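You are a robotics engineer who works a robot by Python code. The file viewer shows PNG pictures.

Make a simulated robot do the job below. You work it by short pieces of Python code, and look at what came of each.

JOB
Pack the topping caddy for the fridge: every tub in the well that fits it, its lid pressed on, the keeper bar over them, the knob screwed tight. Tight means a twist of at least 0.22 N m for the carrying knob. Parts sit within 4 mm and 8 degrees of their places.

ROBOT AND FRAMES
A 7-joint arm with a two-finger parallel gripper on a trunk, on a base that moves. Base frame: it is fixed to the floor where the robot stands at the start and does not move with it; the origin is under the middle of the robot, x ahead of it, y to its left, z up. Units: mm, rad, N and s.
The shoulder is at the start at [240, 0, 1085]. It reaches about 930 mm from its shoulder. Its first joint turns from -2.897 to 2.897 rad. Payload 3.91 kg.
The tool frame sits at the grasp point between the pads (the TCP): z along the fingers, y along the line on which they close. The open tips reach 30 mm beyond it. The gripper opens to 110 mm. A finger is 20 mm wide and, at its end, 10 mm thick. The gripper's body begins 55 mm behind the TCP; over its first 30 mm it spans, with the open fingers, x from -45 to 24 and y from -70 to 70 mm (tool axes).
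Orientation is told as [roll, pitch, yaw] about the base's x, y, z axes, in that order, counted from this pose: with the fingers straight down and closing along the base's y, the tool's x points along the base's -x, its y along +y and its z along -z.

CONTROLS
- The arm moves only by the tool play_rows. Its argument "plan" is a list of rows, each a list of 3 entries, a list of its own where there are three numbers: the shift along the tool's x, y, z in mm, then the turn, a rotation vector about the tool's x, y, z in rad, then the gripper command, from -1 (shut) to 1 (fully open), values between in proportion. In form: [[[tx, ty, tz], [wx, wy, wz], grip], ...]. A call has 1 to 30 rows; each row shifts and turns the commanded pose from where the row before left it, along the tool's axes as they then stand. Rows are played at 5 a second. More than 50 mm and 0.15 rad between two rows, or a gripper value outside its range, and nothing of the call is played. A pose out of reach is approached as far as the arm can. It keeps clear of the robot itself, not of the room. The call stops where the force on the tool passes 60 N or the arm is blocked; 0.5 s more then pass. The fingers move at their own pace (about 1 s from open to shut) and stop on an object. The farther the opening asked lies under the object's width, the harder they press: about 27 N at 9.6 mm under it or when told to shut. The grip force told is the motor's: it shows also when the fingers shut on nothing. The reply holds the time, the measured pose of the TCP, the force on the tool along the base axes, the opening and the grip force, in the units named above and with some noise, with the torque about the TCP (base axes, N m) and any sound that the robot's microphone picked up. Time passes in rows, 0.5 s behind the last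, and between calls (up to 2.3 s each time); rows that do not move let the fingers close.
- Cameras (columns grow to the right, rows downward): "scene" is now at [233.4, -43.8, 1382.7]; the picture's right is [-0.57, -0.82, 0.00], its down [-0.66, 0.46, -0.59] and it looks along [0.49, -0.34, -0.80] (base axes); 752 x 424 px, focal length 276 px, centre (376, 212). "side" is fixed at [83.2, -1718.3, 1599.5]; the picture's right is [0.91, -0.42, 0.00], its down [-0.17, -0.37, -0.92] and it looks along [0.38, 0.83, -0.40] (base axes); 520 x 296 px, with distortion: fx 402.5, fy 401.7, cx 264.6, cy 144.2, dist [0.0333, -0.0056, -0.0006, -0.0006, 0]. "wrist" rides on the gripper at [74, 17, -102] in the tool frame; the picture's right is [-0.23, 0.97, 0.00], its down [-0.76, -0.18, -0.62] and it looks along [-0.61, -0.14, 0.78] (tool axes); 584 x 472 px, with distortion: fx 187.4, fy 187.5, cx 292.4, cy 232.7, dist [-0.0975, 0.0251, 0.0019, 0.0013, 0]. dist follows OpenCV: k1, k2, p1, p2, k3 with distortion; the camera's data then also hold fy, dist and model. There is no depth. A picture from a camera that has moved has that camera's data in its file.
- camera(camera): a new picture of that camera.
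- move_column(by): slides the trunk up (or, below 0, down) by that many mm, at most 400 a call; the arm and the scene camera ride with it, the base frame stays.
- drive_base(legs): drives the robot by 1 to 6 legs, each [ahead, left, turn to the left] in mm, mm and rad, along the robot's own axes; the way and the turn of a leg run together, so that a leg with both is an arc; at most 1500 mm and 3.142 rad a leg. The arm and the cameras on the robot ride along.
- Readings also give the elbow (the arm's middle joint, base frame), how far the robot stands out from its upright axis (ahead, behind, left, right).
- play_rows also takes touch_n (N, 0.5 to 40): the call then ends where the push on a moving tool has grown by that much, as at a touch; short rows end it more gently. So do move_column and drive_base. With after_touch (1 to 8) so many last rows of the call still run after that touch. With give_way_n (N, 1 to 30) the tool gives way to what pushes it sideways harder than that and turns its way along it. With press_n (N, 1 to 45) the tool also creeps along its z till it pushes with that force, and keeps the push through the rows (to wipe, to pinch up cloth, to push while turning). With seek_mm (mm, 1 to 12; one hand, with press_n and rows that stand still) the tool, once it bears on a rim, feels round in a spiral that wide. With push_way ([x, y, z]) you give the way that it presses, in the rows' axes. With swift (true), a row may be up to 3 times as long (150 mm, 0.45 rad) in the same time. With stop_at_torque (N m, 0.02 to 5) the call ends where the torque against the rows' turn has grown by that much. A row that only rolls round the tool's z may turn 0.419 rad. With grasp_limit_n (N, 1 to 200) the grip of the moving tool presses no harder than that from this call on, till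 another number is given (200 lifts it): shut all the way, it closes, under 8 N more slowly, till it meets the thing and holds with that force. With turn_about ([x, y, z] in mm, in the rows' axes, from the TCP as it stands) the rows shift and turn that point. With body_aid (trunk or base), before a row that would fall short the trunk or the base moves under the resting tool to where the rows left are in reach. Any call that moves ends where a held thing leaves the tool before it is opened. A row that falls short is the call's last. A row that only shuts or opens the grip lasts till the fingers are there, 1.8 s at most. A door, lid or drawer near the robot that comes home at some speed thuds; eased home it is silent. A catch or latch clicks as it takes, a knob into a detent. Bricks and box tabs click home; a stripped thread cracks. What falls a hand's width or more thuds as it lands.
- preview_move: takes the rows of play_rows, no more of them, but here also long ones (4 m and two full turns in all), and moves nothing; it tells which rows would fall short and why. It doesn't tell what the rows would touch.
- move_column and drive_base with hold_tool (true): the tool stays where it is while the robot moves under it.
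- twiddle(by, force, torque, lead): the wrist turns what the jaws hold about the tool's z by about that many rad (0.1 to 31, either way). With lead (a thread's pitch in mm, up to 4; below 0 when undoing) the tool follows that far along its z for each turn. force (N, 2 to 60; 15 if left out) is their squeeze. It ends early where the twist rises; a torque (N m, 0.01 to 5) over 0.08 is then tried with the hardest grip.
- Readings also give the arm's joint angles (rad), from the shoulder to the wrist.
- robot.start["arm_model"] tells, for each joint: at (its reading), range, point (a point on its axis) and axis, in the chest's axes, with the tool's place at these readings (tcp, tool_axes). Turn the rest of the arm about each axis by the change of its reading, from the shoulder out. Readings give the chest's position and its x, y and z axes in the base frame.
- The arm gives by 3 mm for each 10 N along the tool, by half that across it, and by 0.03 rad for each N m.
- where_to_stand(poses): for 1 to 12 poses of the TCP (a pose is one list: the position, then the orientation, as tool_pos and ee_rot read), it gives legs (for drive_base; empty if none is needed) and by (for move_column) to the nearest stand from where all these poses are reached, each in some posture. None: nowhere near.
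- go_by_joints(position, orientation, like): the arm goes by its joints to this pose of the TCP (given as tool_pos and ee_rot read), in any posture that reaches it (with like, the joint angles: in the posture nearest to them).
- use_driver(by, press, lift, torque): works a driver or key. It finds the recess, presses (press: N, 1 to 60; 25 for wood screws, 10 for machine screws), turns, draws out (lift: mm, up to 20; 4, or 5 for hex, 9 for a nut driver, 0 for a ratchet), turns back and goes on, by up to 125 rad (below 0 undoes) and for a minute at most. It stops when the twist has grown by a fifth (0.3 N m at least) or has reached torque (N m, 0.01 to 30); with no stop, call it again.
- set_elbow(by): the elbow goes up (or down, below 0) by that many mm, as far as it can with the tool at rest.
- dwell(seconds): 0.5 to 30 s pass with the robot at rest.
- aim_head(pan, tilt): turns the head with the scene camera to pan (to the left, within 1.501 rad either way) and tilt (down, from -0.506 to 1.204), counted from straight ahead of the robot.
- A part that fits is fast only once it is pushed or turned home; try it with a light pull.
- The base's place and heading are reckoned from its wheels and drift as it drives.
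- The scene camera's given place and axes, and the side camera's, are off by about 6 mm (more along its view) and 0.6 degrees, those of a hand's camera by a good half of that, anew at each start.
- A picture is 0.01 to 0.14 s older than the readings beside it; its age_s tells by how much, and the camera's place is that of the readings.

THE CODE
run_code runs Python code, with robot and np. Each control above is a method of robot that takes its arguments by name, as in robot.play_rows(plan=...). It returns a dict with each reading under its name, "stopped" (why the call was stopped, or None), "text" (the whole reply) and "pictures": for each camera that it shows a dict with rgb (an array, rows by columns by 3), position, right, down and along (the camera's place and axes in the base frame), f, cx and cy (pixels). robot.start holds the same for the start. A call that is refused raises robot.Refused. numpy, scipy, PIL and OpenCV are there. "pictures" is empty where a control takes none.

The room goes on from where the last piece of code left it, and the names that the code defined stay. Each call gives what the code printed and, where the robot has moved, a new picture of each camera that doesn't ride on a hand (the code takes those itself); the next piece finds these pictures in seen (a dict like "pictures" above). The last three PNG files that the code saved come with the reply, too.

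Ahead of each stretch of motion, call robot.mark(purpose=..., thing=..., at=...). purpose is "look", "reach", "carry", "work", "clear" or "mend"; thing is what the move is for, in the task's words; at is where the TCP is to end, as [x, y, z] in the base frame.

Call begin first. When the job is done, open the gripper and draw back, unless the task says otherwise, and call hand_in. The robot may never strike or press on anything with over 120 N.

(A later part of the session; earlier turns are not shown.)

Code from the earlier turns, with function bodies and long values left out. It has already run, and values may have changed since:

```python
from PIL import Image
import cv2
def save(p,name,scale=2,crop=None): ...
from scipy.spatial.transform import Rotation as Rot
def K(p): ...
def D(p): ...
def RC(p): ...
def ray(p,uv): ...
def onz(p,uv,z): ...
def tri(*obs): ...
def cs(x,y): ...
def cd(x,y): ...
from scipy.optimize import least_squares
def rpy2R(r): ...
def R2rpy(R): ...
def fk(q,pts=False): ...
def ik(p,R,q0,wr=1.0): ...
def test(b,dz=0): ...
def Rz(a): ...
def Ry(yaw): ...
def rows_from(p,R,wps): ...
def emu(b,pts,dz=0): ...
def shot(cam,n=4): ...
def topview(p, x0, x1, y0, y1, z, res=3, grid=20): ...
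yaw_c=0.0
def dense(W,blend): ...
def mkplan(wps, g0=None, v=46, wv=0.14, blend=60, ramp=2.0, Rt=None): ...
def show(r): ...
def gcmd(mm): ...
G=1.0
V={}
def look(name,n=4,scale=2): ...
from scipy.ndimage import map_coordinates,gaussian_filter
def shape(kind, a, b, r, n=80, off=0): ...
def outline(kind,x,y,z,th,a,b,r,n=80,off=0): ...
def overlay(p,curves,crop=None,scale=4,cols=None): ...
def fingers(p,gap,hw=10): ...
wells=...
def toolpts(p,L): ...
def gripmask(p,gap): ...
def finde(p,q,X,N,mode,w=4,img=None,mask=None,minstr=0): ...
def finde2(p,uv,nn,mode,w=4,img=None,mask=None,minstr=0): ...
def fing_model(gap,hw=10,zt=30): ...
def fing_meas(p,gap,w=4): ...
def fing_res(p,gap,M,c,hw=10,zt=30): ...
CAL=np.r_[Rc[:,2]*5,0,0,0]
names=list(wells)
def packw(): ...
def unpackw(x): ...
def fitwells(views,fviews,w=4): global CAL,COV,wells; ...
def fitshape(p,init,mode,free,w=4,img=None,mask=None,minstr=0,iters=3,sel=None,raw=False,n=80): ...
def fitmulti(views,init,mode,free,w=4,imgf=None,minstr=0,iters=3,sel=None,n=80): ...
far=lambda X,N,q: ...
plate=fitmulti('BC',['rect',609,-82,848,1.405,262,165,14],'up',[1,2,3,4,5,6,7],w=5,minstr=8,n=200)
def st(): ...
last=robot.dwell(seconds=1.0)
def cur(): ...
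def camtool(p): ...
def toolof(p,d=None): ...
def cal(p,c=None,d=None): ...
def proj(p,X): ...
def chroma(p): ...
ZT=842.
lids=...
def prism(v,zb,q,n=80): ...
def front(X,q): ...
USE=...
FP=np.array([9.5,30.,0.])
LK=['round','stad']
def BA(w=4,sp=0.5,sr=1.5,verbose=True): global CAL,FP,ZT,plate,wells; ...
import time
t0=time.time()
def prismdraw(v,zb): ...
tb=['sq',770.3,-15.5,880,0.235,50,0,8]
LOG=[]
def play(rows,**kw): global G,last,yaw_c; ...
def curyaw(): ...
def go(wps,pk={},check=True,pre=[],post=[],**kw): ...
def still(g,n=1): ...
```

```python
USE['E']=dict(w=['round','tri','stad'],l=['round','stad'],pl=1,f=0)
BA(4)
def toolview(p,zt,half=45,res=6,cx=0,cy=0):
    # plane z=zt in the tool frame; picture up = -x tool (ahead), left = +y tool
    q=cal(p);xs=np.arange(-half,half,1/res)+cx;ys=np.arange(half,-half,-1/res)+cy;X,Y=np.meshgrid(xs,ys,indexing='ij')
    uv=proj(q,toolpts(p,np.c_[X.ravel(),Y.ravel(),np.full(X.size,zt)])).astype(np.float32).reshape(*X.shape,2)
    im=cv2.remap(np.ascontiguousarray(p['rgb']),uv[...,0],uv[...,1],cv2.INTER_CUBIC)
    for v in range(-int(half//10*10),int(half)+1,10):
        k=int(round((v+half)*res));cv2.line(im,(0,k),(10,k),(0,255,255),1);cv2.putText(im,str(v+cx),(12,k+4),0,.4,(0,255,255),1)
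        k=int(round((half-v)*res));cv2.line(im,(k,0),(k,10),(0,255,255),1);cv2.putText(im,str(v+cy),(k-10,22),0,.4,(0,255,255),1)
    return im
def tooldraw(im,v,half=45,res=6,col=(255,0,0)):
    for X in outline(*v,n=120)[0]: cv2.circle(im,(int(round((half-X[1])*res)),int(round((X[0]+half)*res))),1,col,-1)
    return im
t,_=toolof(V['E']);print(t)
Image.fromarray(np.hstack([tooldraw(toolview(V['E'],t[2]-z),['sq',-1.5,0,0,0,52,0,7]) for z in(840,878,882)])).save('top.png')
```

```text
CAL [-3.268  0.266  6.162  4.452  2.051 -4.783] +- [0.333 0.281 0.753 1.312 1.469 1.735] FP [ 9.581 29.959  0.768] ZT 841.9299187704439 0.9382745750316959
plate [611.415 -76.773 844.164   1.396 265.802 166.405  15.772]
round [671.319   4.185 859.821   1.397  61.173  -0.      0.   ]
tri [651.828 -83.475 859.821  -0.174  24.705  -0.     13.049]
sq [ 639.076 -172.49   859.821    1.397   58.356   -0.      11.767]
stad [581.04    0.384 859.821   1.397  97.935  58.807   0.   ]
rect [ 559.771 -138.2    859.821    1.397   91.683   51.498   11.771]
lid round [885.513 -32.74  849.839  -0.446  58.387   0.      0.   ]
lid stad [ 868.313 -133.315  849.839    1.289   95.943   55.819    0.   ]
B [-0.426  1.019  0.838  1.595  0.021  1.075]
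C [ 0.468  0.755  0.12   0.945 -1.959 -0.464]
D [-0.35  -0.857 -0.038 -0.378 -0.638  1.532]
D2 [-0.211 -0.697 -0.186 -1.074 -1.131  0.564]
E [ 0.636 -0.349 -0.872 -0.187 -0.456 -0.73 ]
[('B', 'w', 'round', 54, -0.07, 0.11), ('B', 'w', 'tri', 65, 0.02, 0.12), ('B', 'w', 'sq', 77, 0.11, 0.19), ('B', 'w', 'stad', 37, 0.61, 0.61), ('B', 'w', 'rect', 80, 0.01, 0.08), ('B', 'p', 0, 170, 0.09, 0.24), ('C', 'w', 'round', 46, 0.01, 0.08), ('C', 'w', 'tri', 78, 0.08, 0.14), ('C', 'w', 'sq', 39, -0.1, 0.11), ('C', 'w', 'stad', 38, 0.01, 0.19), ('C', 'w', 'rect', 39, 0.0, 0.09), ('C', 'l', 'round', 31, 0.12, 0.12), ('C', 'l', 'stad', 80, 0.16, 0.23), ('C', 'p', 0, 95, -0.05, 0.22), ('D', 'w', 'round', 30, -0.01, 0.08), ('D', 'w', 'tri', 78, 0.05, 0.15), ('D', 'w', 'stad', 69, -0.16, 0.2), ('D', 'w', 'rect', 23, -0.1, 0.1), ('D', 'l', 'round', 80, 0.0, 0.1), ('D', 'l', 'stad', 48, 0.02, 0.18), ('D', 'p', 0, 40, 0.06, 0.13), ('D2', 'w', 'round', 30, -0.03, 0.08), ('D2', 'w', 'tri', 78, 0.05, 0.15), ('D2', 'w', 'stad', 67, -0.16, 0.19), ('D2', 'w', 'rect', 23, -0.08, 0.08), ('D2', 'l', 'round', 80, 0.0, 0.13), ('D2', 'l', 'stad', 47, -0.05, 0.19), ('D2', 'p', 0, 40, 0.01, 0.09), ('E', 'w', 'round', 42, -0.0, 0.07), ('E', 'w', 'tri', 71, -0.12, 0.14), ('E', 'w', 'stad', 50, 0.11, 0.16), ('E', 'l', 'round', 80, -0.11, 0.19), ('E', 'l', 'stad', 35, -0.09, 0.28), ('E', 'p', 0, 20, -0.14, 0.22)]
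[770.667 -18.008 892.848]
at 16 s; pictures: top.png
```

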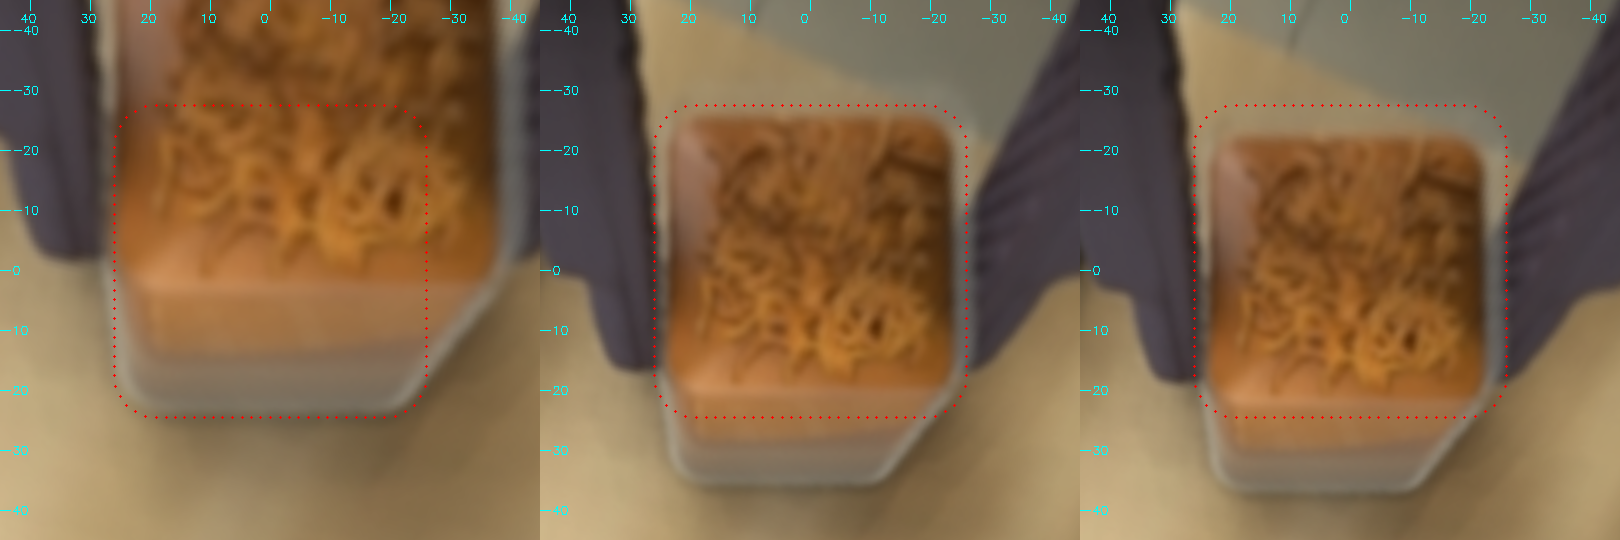

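```python
def refine(name,ws,w=4,sp=1.0,sr=2.0,mask=None,extra=[]):
    # pose correction of one view from the known rims
    p=V[name];mk=gripmask(p,p['gap'])
    if mask is not None: mk=mk|mask
    for it in range(3):
        q=cal(p);ob=[]
        for k in ws:
            X,N=outline(*wells[k]);m,nn,ok=finde(p,q,X,N,'ridge',w if it==0 else 2.5,mask=mk,minstr=30);ok&=front(X,q);ob.append((X[ok],m[ok],nn[ok]))
        X,N=prism(plate,ZT,q,200);m,nn,ok=finde(p,q,X,N,'any',w if it==0 else 2.5,img=chroma(p),mask=mk,minstr=3);ok&=front(X,q);ob.append((X[ok],m[ok],nn[ok]))
        def f(d):
            Q=cal(p,None,d);r=np.concatenate([np.sum((proj(Q,X)-m)*nn,1) for X,m,nn in ob])/0.7
            return np.r_[np.sign(r)*np.sqrt(np.log1p(4*r*r))/2,d/np.array([sp]*3+[sr]*3)]
        r=least_squares(f,p.get('d',np.zeros(6)));p['d']=r.x
    t,R=toolof(p);print('refined',t,R2rpy(R),'vs reading',t-p['tool'][0],'n',[len(o[0]) for o in ob],'med',np.median(np.abs(r.fun[:-6])).round(2))
    return t,R
def hullmask(q,Xs,shape=(472,584),dil=5):
    m=np.zeros(shape,np.uint8)
    for X in Xs:
        X=np.array(X);X=X[front(X,q)]
        if len(X)>2: cv2.fillConvexPoly(m,cv2.convexHull(proj(q,X).astype(np.int32)),1)
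    return cv2.dilate(m,np.ones((dil,dil),np.uint8))>0
def heldpts(p,v,zb):
    X=outline(*v,n=120)[0];Y=X.copy();Y[:,2]=zb;return toolpts(p,np.r_[X,Y])
POST=[611.4,-76.8]
def postpts(): return np.r_[outline('sq',*POST,845,1.397,28,0,1)[0],outline('sq',*POST,900,1.397,28,0,1)[0],outline('round',*POST,921,0,12,0,0)[0]]
robot.mark(purpose='carry',thing='square tub (orange topping)',at=[639,-174,898])
go([[768,-21,955,1.78,G],[642,-170,955,1.40,G],[638.8,-174.0,922,1.397,G]],blend=45,v=38,post=still(G))
p=look('F',12)
held=['sq',-1.5,0,11,0,52,0,7]
t,R=refine('F',names,mask=hullmask(cal(p),[heldpts(p,held,53),postpts()]))
Image.fromarray(overlay(cal(p),[outline(*v)[0] for v in wells.values()]+[heldpts(p,held,53)],(150,80,500,300),4)).save('top.png')
```

```text
10 rows
{'time': 17.8, 'tool_pos': [638.0, -174.1, 920.7], 'ee_rot': [0.001, -0.002, 1.395], 'ft_force': [-0.3, 0.7, -1.3], 'ft_torque': [0.0, -0.01, 0.02], 'finger_gap': 50.4, 'grip_force': 26.8, 'stopped': None}
   q [-1.566, 1.719, 1.522, 2.25, 1.426, 1.518, 1.063] elbow [338.9, 28.4, 1142.3] chest [200.6, -329.4, 1085.0]
   >> joints allow a turn about the tool's z of: [1.92, -2.967]
refined [ 637.236 -174.12   920.124] [ 0.001 -0.005  1.396] vs reading [-0.764 -0.02  -0.576] n [0, 7, 21, 0, 55, 92] med 0.15
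at 18 s; pictures: scene, side, wrist.png, top.png
```

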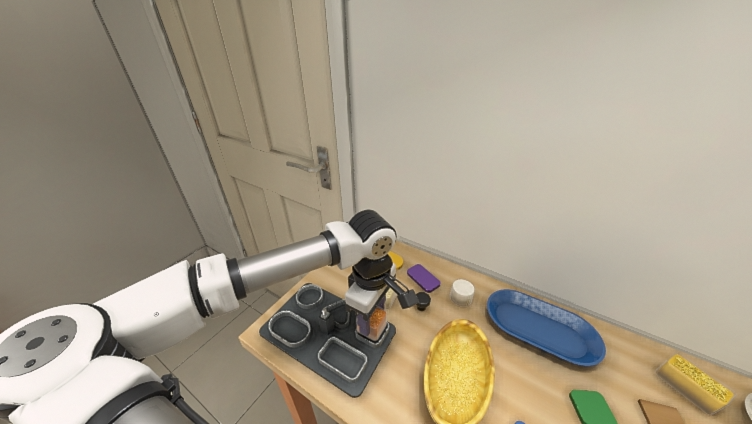

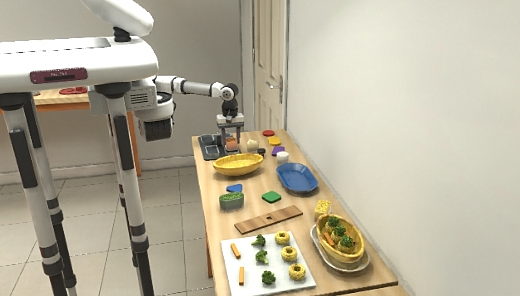

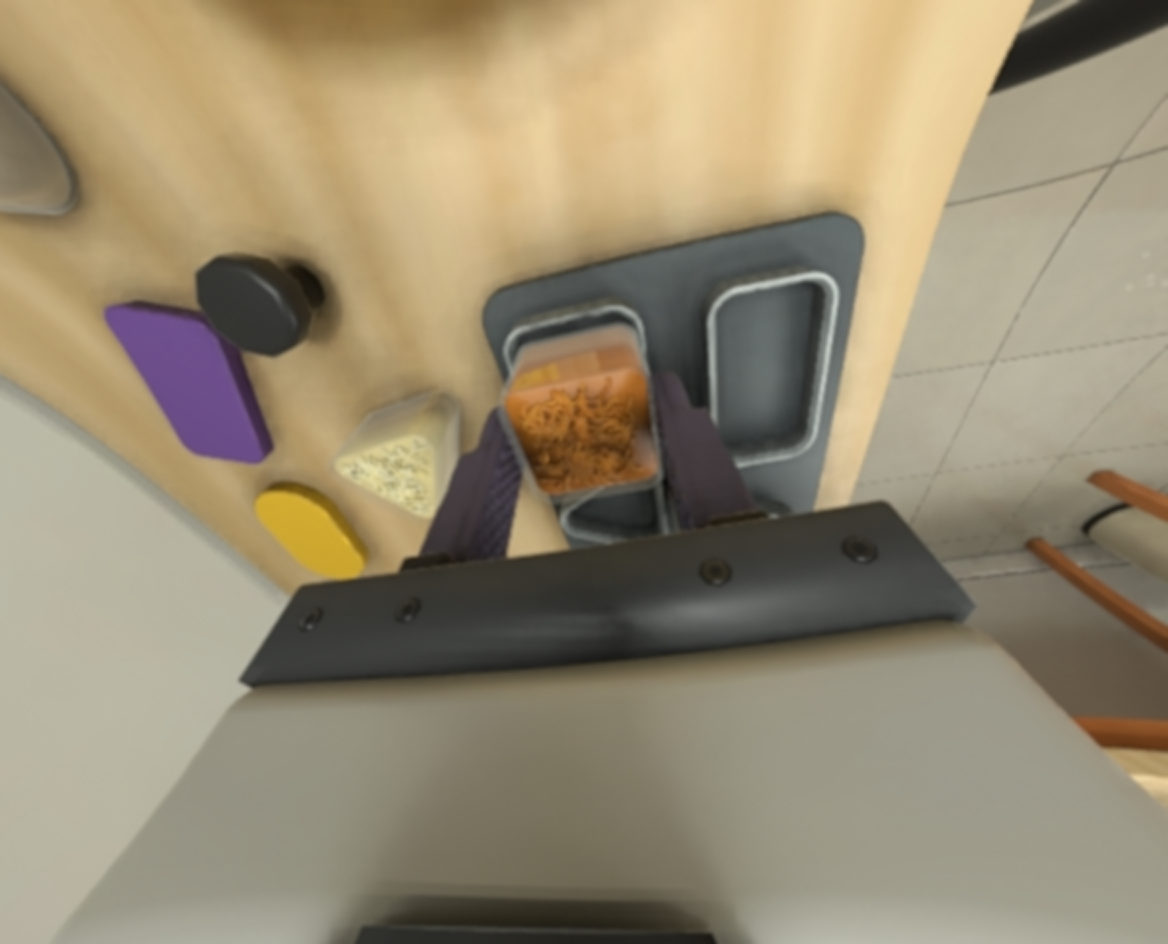

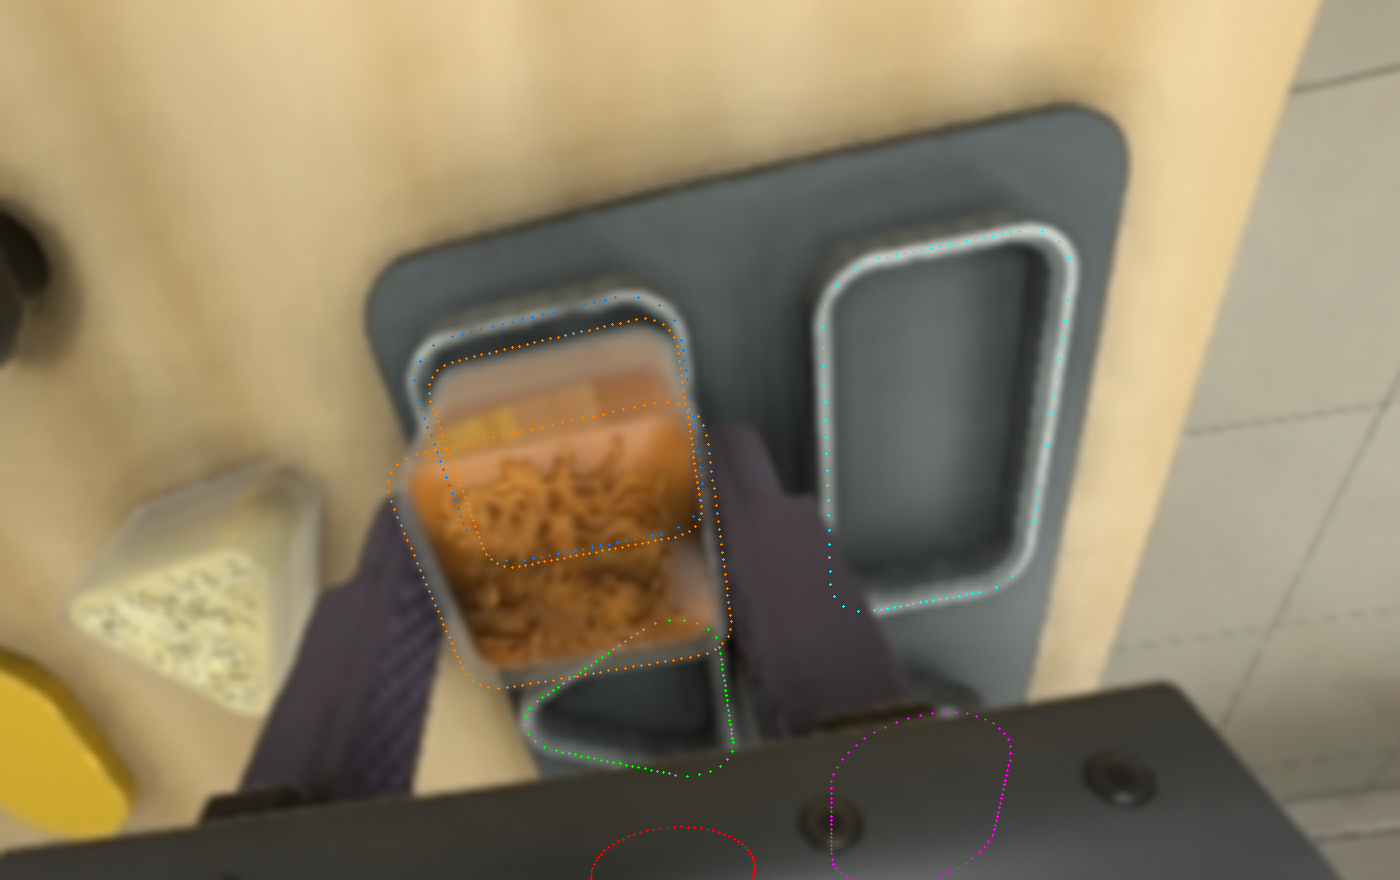

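```python
def lower(xy,yaw,zs,off=np.zeros(3),touch=5,nfix=2,**kw):
    # xy, yaw reached within nfix rows; zs: heights of the rows; off = true minus reading
    p,R=cur();y0=curyaw();E=Rot.from_matrix(Ry(y0).T@R).as_rotvec();pts=[]
    for i,z in enumerate(zs):
        f=min(1,(i+1)/nfix)
        pts.append((np.r_[p[:2]+(np.array(xy)-off[:2]-p[:2])*f,z],Ry(y0+(yaw-y0)*f)@Rot.from_rotvec(E*(1-f)).as_matrix(),G))
    if touch: kw['touch_n']=touch
    return play(rows_from(p,R,pts),**kw)
r=lower([638.7,-174.5],1.397,[919,917,914.5,912,909,905.5,902,900,898.5,897,895.5,894,892.5,891],off=t-p['tool'][0],touch=4)
p=look('G',8)
```

```text
{'time': 19.7, 'tool_pos': [640.0, -175.1, 911.0], 'ee_rot': [0.001, -0.002, 1.395], 'ft_force': [-0.1, -0.7, -0.7], 'ft_torque': [-0.02, 0.03, 0.02], 'finger_gap': 50.4, 'grip_force': 27.8, 'stopped': "stopped in row 7: the force on the tool changed by as much as was asked; the commanded pose now lies on the row's line, as far along as the tool got"}
   q [-1.557, 1.709, 1.548, 2.244, 1.449, 1.504, 1.061] elbow [340.2, 26.0, 1135.7] chest [200.6, -329.4, 1085.0]
   >> joints allow a turn about the tool's z of: [1.92, -3.665]
   >> stopped in row 7: the force on the tool changed by as much as was asked; the commanded pose now lies on the row's line, as far along as the tool got
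at 20 s; pictures: scene, side, wrist.png
```

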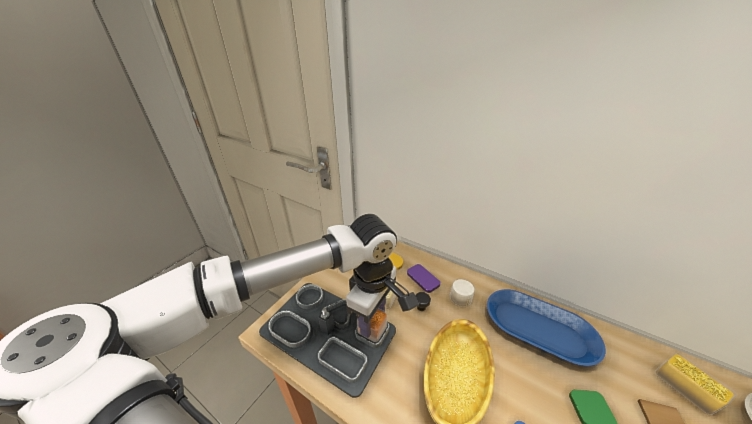

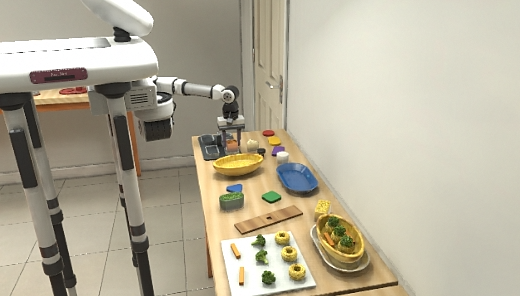

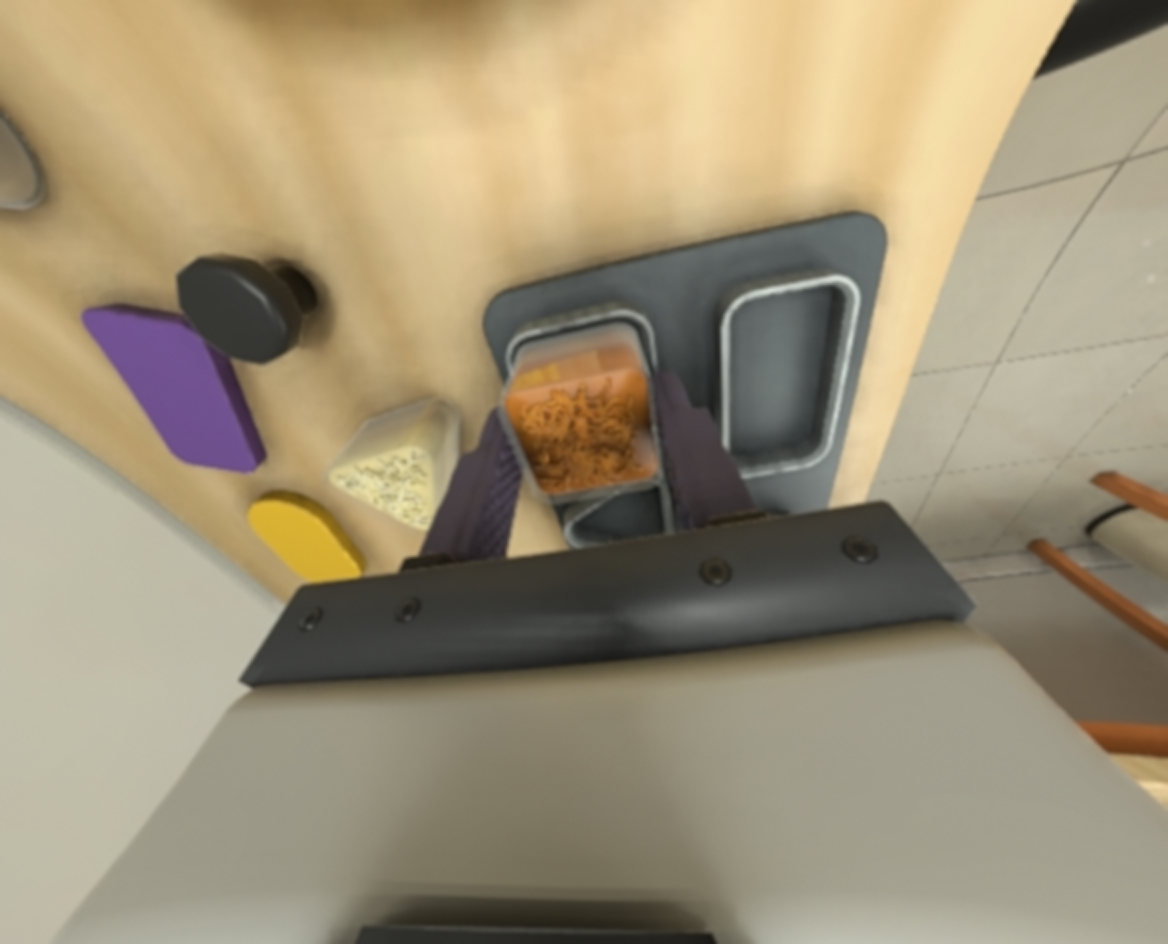

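```python
p=look('G',16)
held=['sq',-2,0,11,0,52,0,7]
t,R=refine('G',names,mask=hullmask(cal(p),[heldpts(p,held,53),postpts()]))
wl=(np.r_[wells['sq'][1:4]]-t)@R;print('well in tool',wl)
Image.fromarray(np.hstack([toolview(V['G'],51,40,9),tooldraw(tooldraw(toolview(V['G'],51,40,9),held,40,9),['sq',wl[0],wl[1],0,0,58.4,0,11.8],40,9,(0,255,0))])).save('top.png')
Image.fromarray(np.hstack([overlay(cal(V[n]),[],(240,140,345,260),5) for n in 'EFG'])).save('top2.png')
scn=shot('scene',12);save(scn,'scene.png',10,(335,280,420,365))
```

```text
refined [ 640.188 -174.289  910.463] [ 0.    -0.004  1.397] vs reading [ 0.188  0.811 -0.537] n [0, 13, 23, 0, 56, 88] med 0.16
well in tool [-1.372  1.389 50.648]
at 20 s; pictures: top.png, top2.png, scene.png
```

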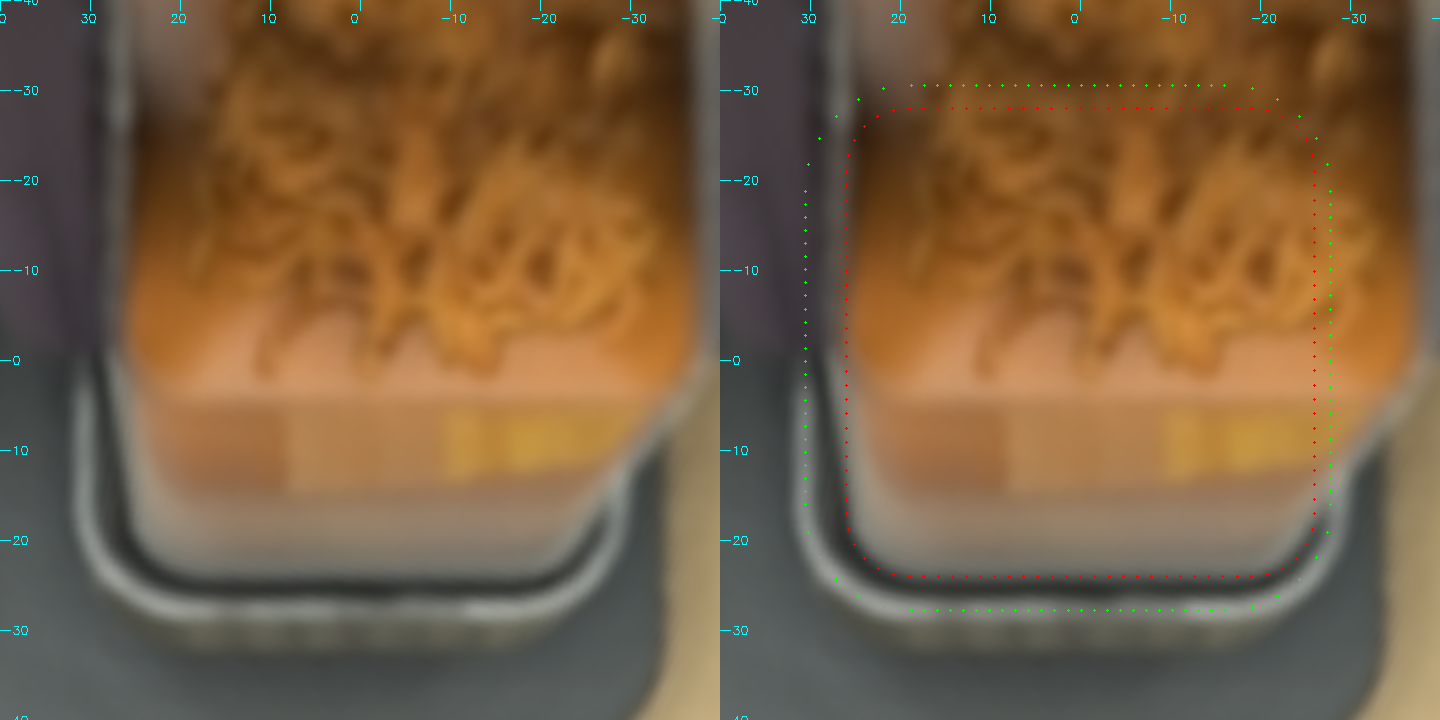

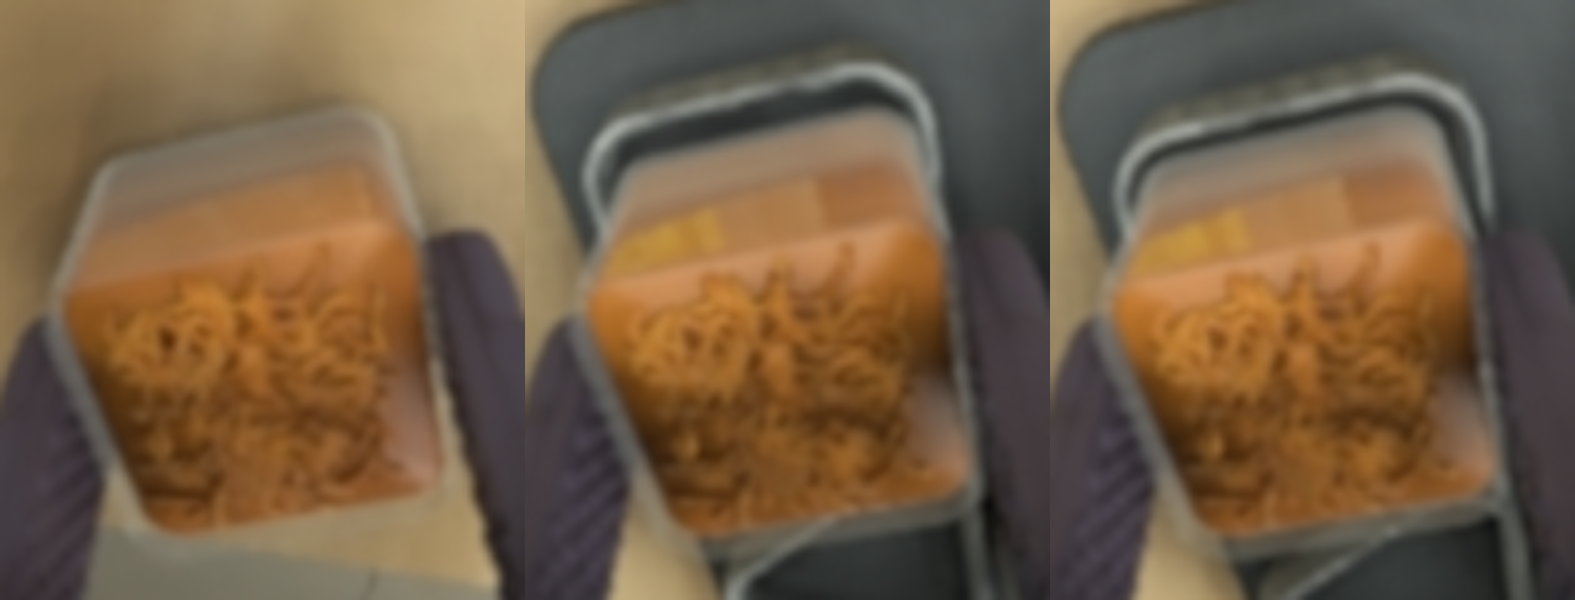

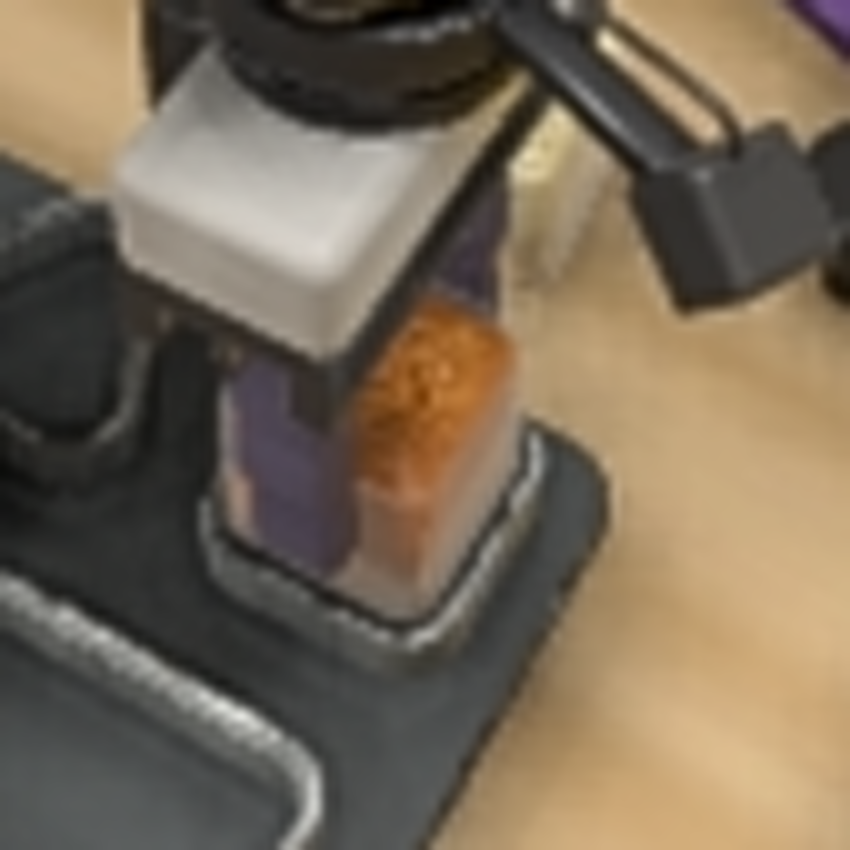

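```python
rows=[[[0.6,1.4,-0.8],[0,0,0],G],[[0,0,0],[0,0,0],G]]+[[[0,0,d],[0,0,0],G] for d in(1.5,2,3,3,3,2,1.5,1.5,1.5,1.5,1.5)]
r=play(rows,touch_n=5)
p=look('H',12)
t,R=refine('H',names,mask=hullmask(cal(p),[heldpts(p,held,53),postpts()]))
wl=(np.r_[wells['sq'][1:4]]-t)@R;print('well in tool',wl)
```

```text
{'time': 21.8, 'tool_pos': [638.5, -175.8, 901.5], 'ee_rot': [0.001, -0.002, 1.395], 'ft_force': [0.1, -0.6, 0.8], 'ft_torque': [-0.02, -0.01, -0.02], 'finger_gap': 50.4, 'grip_force': 26.6, 'stopped': "stopped in row 8: the force on the tool changed by as much as was asked; the commanded pose now lies on the row's line, as far along as the tool got"}
   q [-1.559, 1.7, 1.571, 2.251, 1.471, 1.492, 1.056] elbow [342.4, 27.5, 1132.3] chest [200.4, -329.4, 1085.0]
   >> joints allow a turn about the tool's z of: [1.92, -4.014]
   >> stopped in row 8: the force on the tool changed by as much as was asked; the commanded pose now lies on the row's line, as far along as the tool got
refined [ 638.262 -174.803  900.935] [ 0.001 -0.004  1.396] vs reading [-0.238  0.997 -0.565] n [0, 7, 4, 0, 53, 86] med 0.15
well in tool [-2.24  -0.434 41.124]
at 22 s; pictures: scene, side, wrist.png
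```

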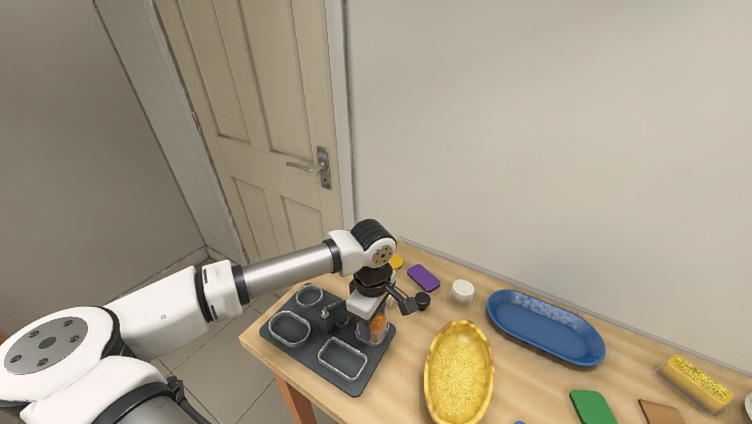

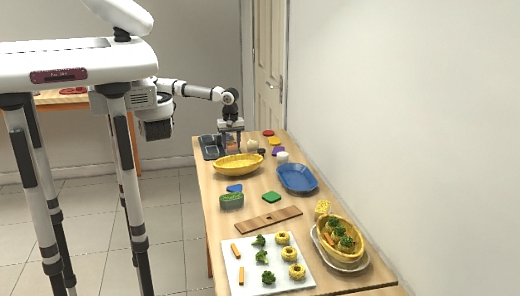

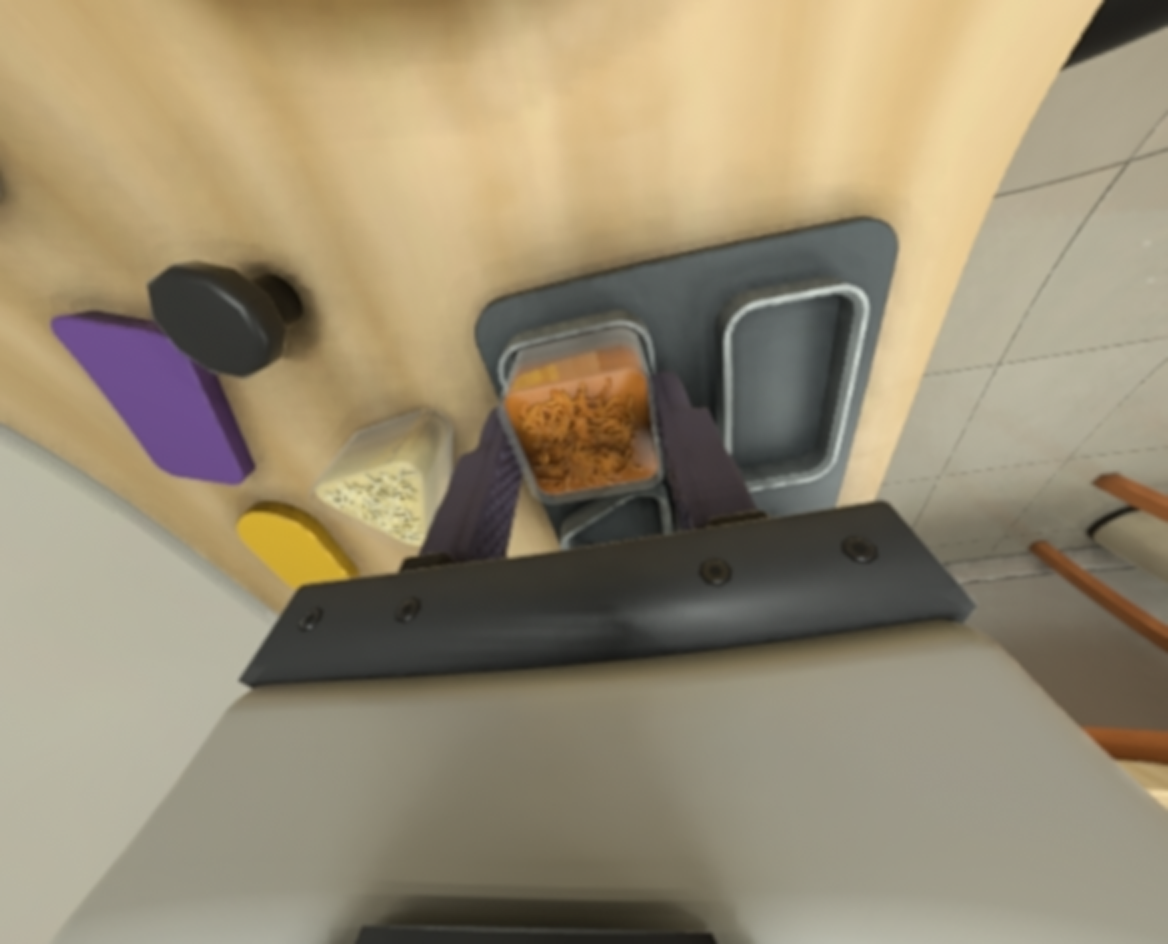

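```python
def sweep(n1,n2,box,zs,hp=8):
    out=[]
    for z in zs:
        a,b=[topview(cal(V[n]),*box,z,1.5,0).astype(float).mean(-1) for n in(n1,n2)]
        a,b=[np.log(gaussian_filter(x,1.5)+1)-np.log(gaussian_filter(x,hp)+1) for x in(a,b)]
        a,b=a[8:-8,8:-8],b[8:-8,8:-8]
        out.append(np.corrcoef(a.ravel(),b.ravel())[0,1])
    out=np.array(out);print(n1,n2,zs[out.argmax()],out.max().round(2),out[::4].round(2))
zs=np.arange(828,852,.5)
sweep('B','H',(520,690,-280,-228),zs);sweep('B','F',(520,690,-280,-228),zs);sweep('C','E',(712,820,-125,-60),zs);sweep('C','D2',(712,820,-125,-60),zs)
w_=list(wells['rect']);w_[5]-=4;w_[6]-=4;w_[7]-=2
cur_=[]
for z in(846,):
    w_[3]=z;cur_.append(outline(*w_)[0])
pl=[outline(*(plate[:3]+[z]+plate[4:]),n=300)[0] for z in(839,846)]
Image.fromarray(np.hstack([overlay(cal(V['H']),c,(340,100,460,260),6) for c in([],cur_+pl)])).save('top.png')
w_=list(wells['tri']);w_[5]-=2;w_[7]-=2;w_[3]=846
Image.fromarray(np.hstack([overlay(cal(V['E']),c,(380,20,584,200),4) for c in([],[outline(*w_)[0]]+pl)])).save('top2.png')
```

```text
B H 828.0 -0.02 [-0.02 -0.04 -0.06 -0.08 -0.08 -0.09 -0.09 -0.09 -0.08 -0.07 -0.06 -0.05]
B F 851.5 -0.1 [-0.22 -0.27 -0.31 -0.34 -0.35 -0.36 -0.37 -0.35 -0.3  -0.23 -0.17 -0.12]
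C E 839.0 0.87 [0.59 0.67 0.74 0.8  0.85 0.87 0.87 0.85 0.81 0.75 0.68 0.61]
C D2 839.5 0.92 [0.64 0.71 0.78 0.84 0.89 0.91 0.91 0.89 0.85 0.79 0.72 0.63]
at 22 s; pictures: top.png, top2.png
```

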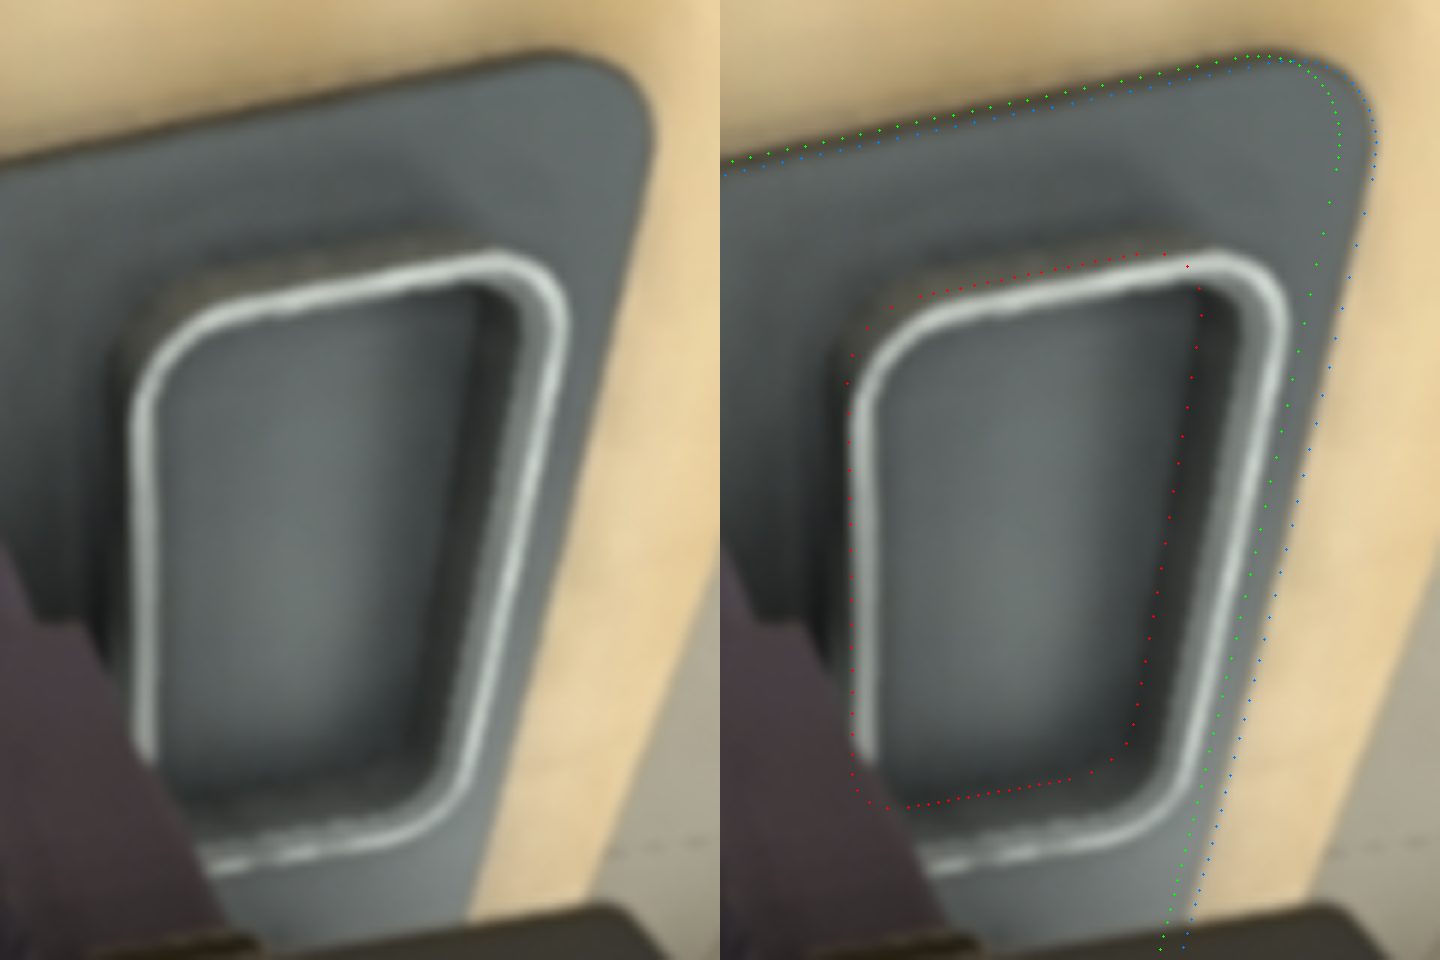

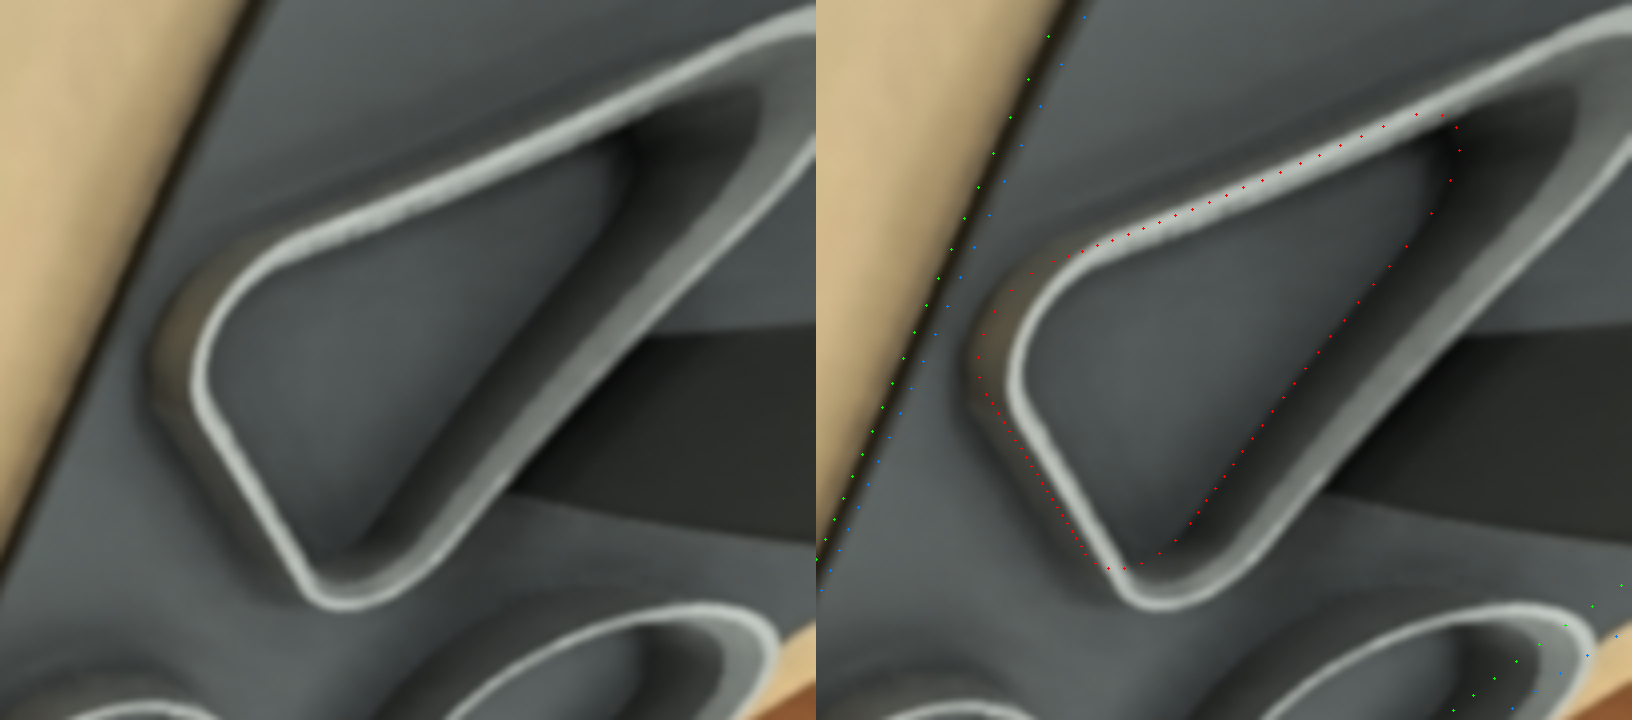

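```python
ZT=839.; plate[3]=846.
plate=fitmulti(['B','C','F','H'],plate,'any',[1,2,4,5,6,7],w=3,imgf=chroma,minstr=5,sel=far,n=200)
tri_f=fitmulti(['C'],['tri',740,-171,878,np.radians(-152),19.5,0,8],'any',[1,2,4,5,7],w=5,minstr=4,sel=far)
tri_f=fitmulti(['C','F','H'],tri_f,'any',[1,2,3,4,5,7],w=3,minstr=4,sel=far)
o=list(tri_f);o[3]=881;o[5]+=2.5;o[7]+=2.5
Image.fromarray(np.hstack([overlay(cal(V['C']),[outline(*tri_f)[0]]+prismdraw(o,839),(160,10,260,120),7),overlay(cal(V['H']),[outline(*tri_f)[0]]+prismdraw(o,839),(145,180,245,290),7)])).save('top.png')
```

```text
rect [611.543 -77.503 846.      1.397 263.885 165.171  14.686] rms 0.6 [170, 95, 52, 45]
tri [ 739.014 -171.375  878.      -2.716   19.179    0.       7.565] rms 0.14 [52]
tri [ 738.743 -171.166  879.022   -2.715   19.06     0.       7.488] rms 0.42 [52, 20, 20]
at 22 s; pictures: top.png
```

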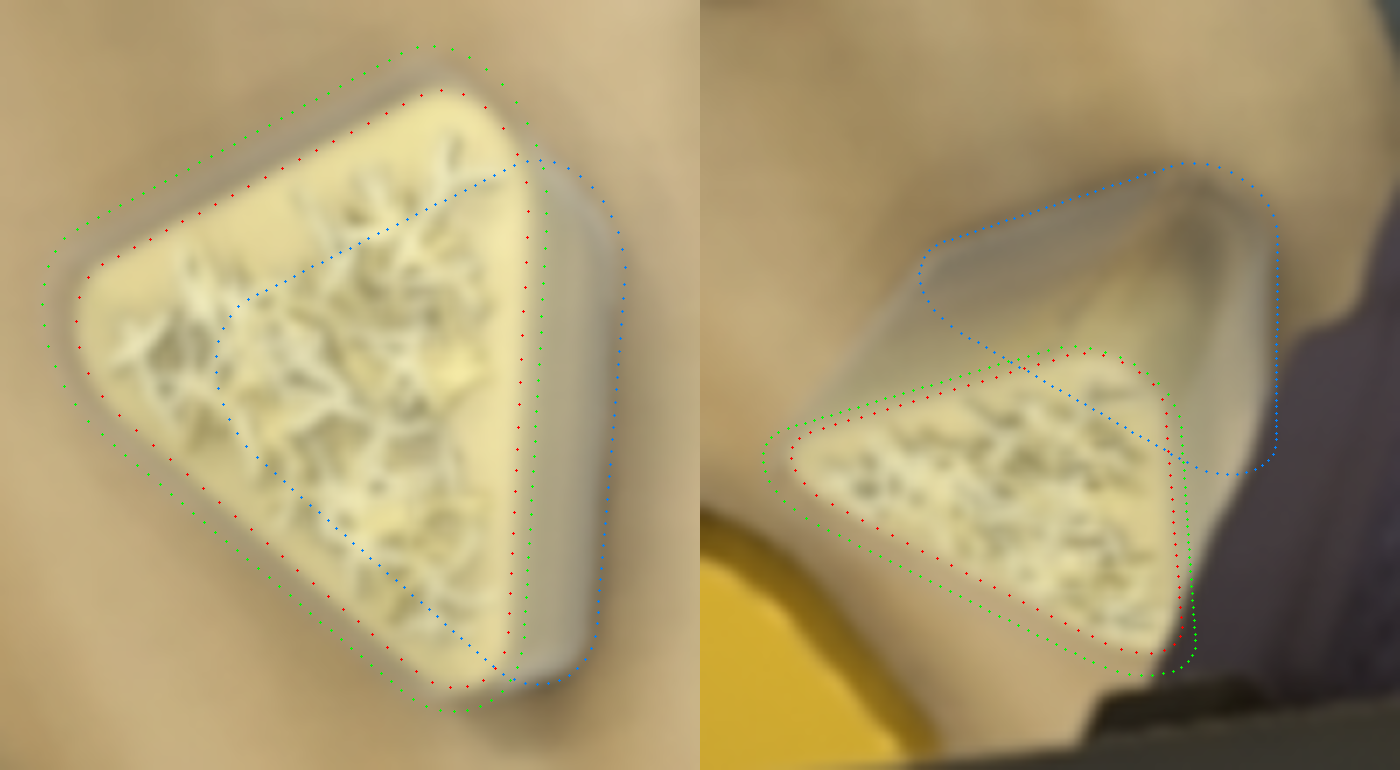

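```python
def release(thing,gap):
    robot.mark(purpose='clear',thing=thing,at=[round(a) for a in last['tool_pos']])
    return play(still(gcmd(gap)))
release('square tub (orange topping)',66)
x,y,z=last['tool_pos']
robot.mark(purpose='reach',thing='triangle tub (cheese)',at=[733,-174,892])
g=gcmd(74)
go([[x,y,945,1.40,G],[733.5,-173.6,945,1.997,g],[733.5,-173.6,892,1.997,g]],blend=22,v=28,post=still(g,2))
p=look('I',12)
t,R=refine('I',['tri','round','stad'],mask=hullmask(cal(p),[postpts(),np.vstack(prismdraw(['sq',639,-172.5,890,1.397,54,0,7],846))]))
Image.fromarray(overlay(cal(p),[outline(*tri_f)[0]]+prismdraw(o,839),(200,130,400,300),5)).save('top.png')
```

```text
{'time': 22.6, 'tool_pos': [638.7, -176.2, 901.4], 'ee_rot': [0.001, -0.002, 1.395], 'ft_force': [-0.2, 0.1, -0.3], 'ft_torque': [-0.03, 0.01, 0.01], 'finger_gap': 66.4, 'grip_force': 0.0, 'stopped': None}
   q [-1.557, 1.7, 1.571, 2.251, 1.47, 1.492, 1.054] elbow [342.4, 27.5, 1132.3] chest [200.5, -329.4, 1085.0]
   >> mean force: [0.0, 0.23, 0.1]
   >> joints allow a turn about the tool's z of: [1.92, -4.014]
11 rows
{'time': 24.9, 'tool_pos': [733.2, -173.0, 891.6], 'ee_rot': [0.001, 0.002, 1.997], 'ft_force': [0.6, -0.6, -0.3], 'ft_torque': [-0.02, 0.03, -0.01], 'finger_gap': 74.4, 'grip_force': 0.1, 'stopped': None}
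   q [-1.323, 1.724, 1.646, 1.953, 1.452, 1.443, 0.527] elbow [421.9, 7.6, 1136.5] chest [200.5, -329.4, 1085.0]
   >> mean force: [0.12, -0.49, -0.33]
   >> joints allow a turn about the tool's z of: [2.443, -3.491]
refined [ 734.55  -172.255  891.041] [0.    0.001 1.998] vs reading [ 1.35   0.745 -0.559] n [0, 0, 0, 64] med 0.14
at 25 s; pictures: scene, side, wrist.png, top.png
```

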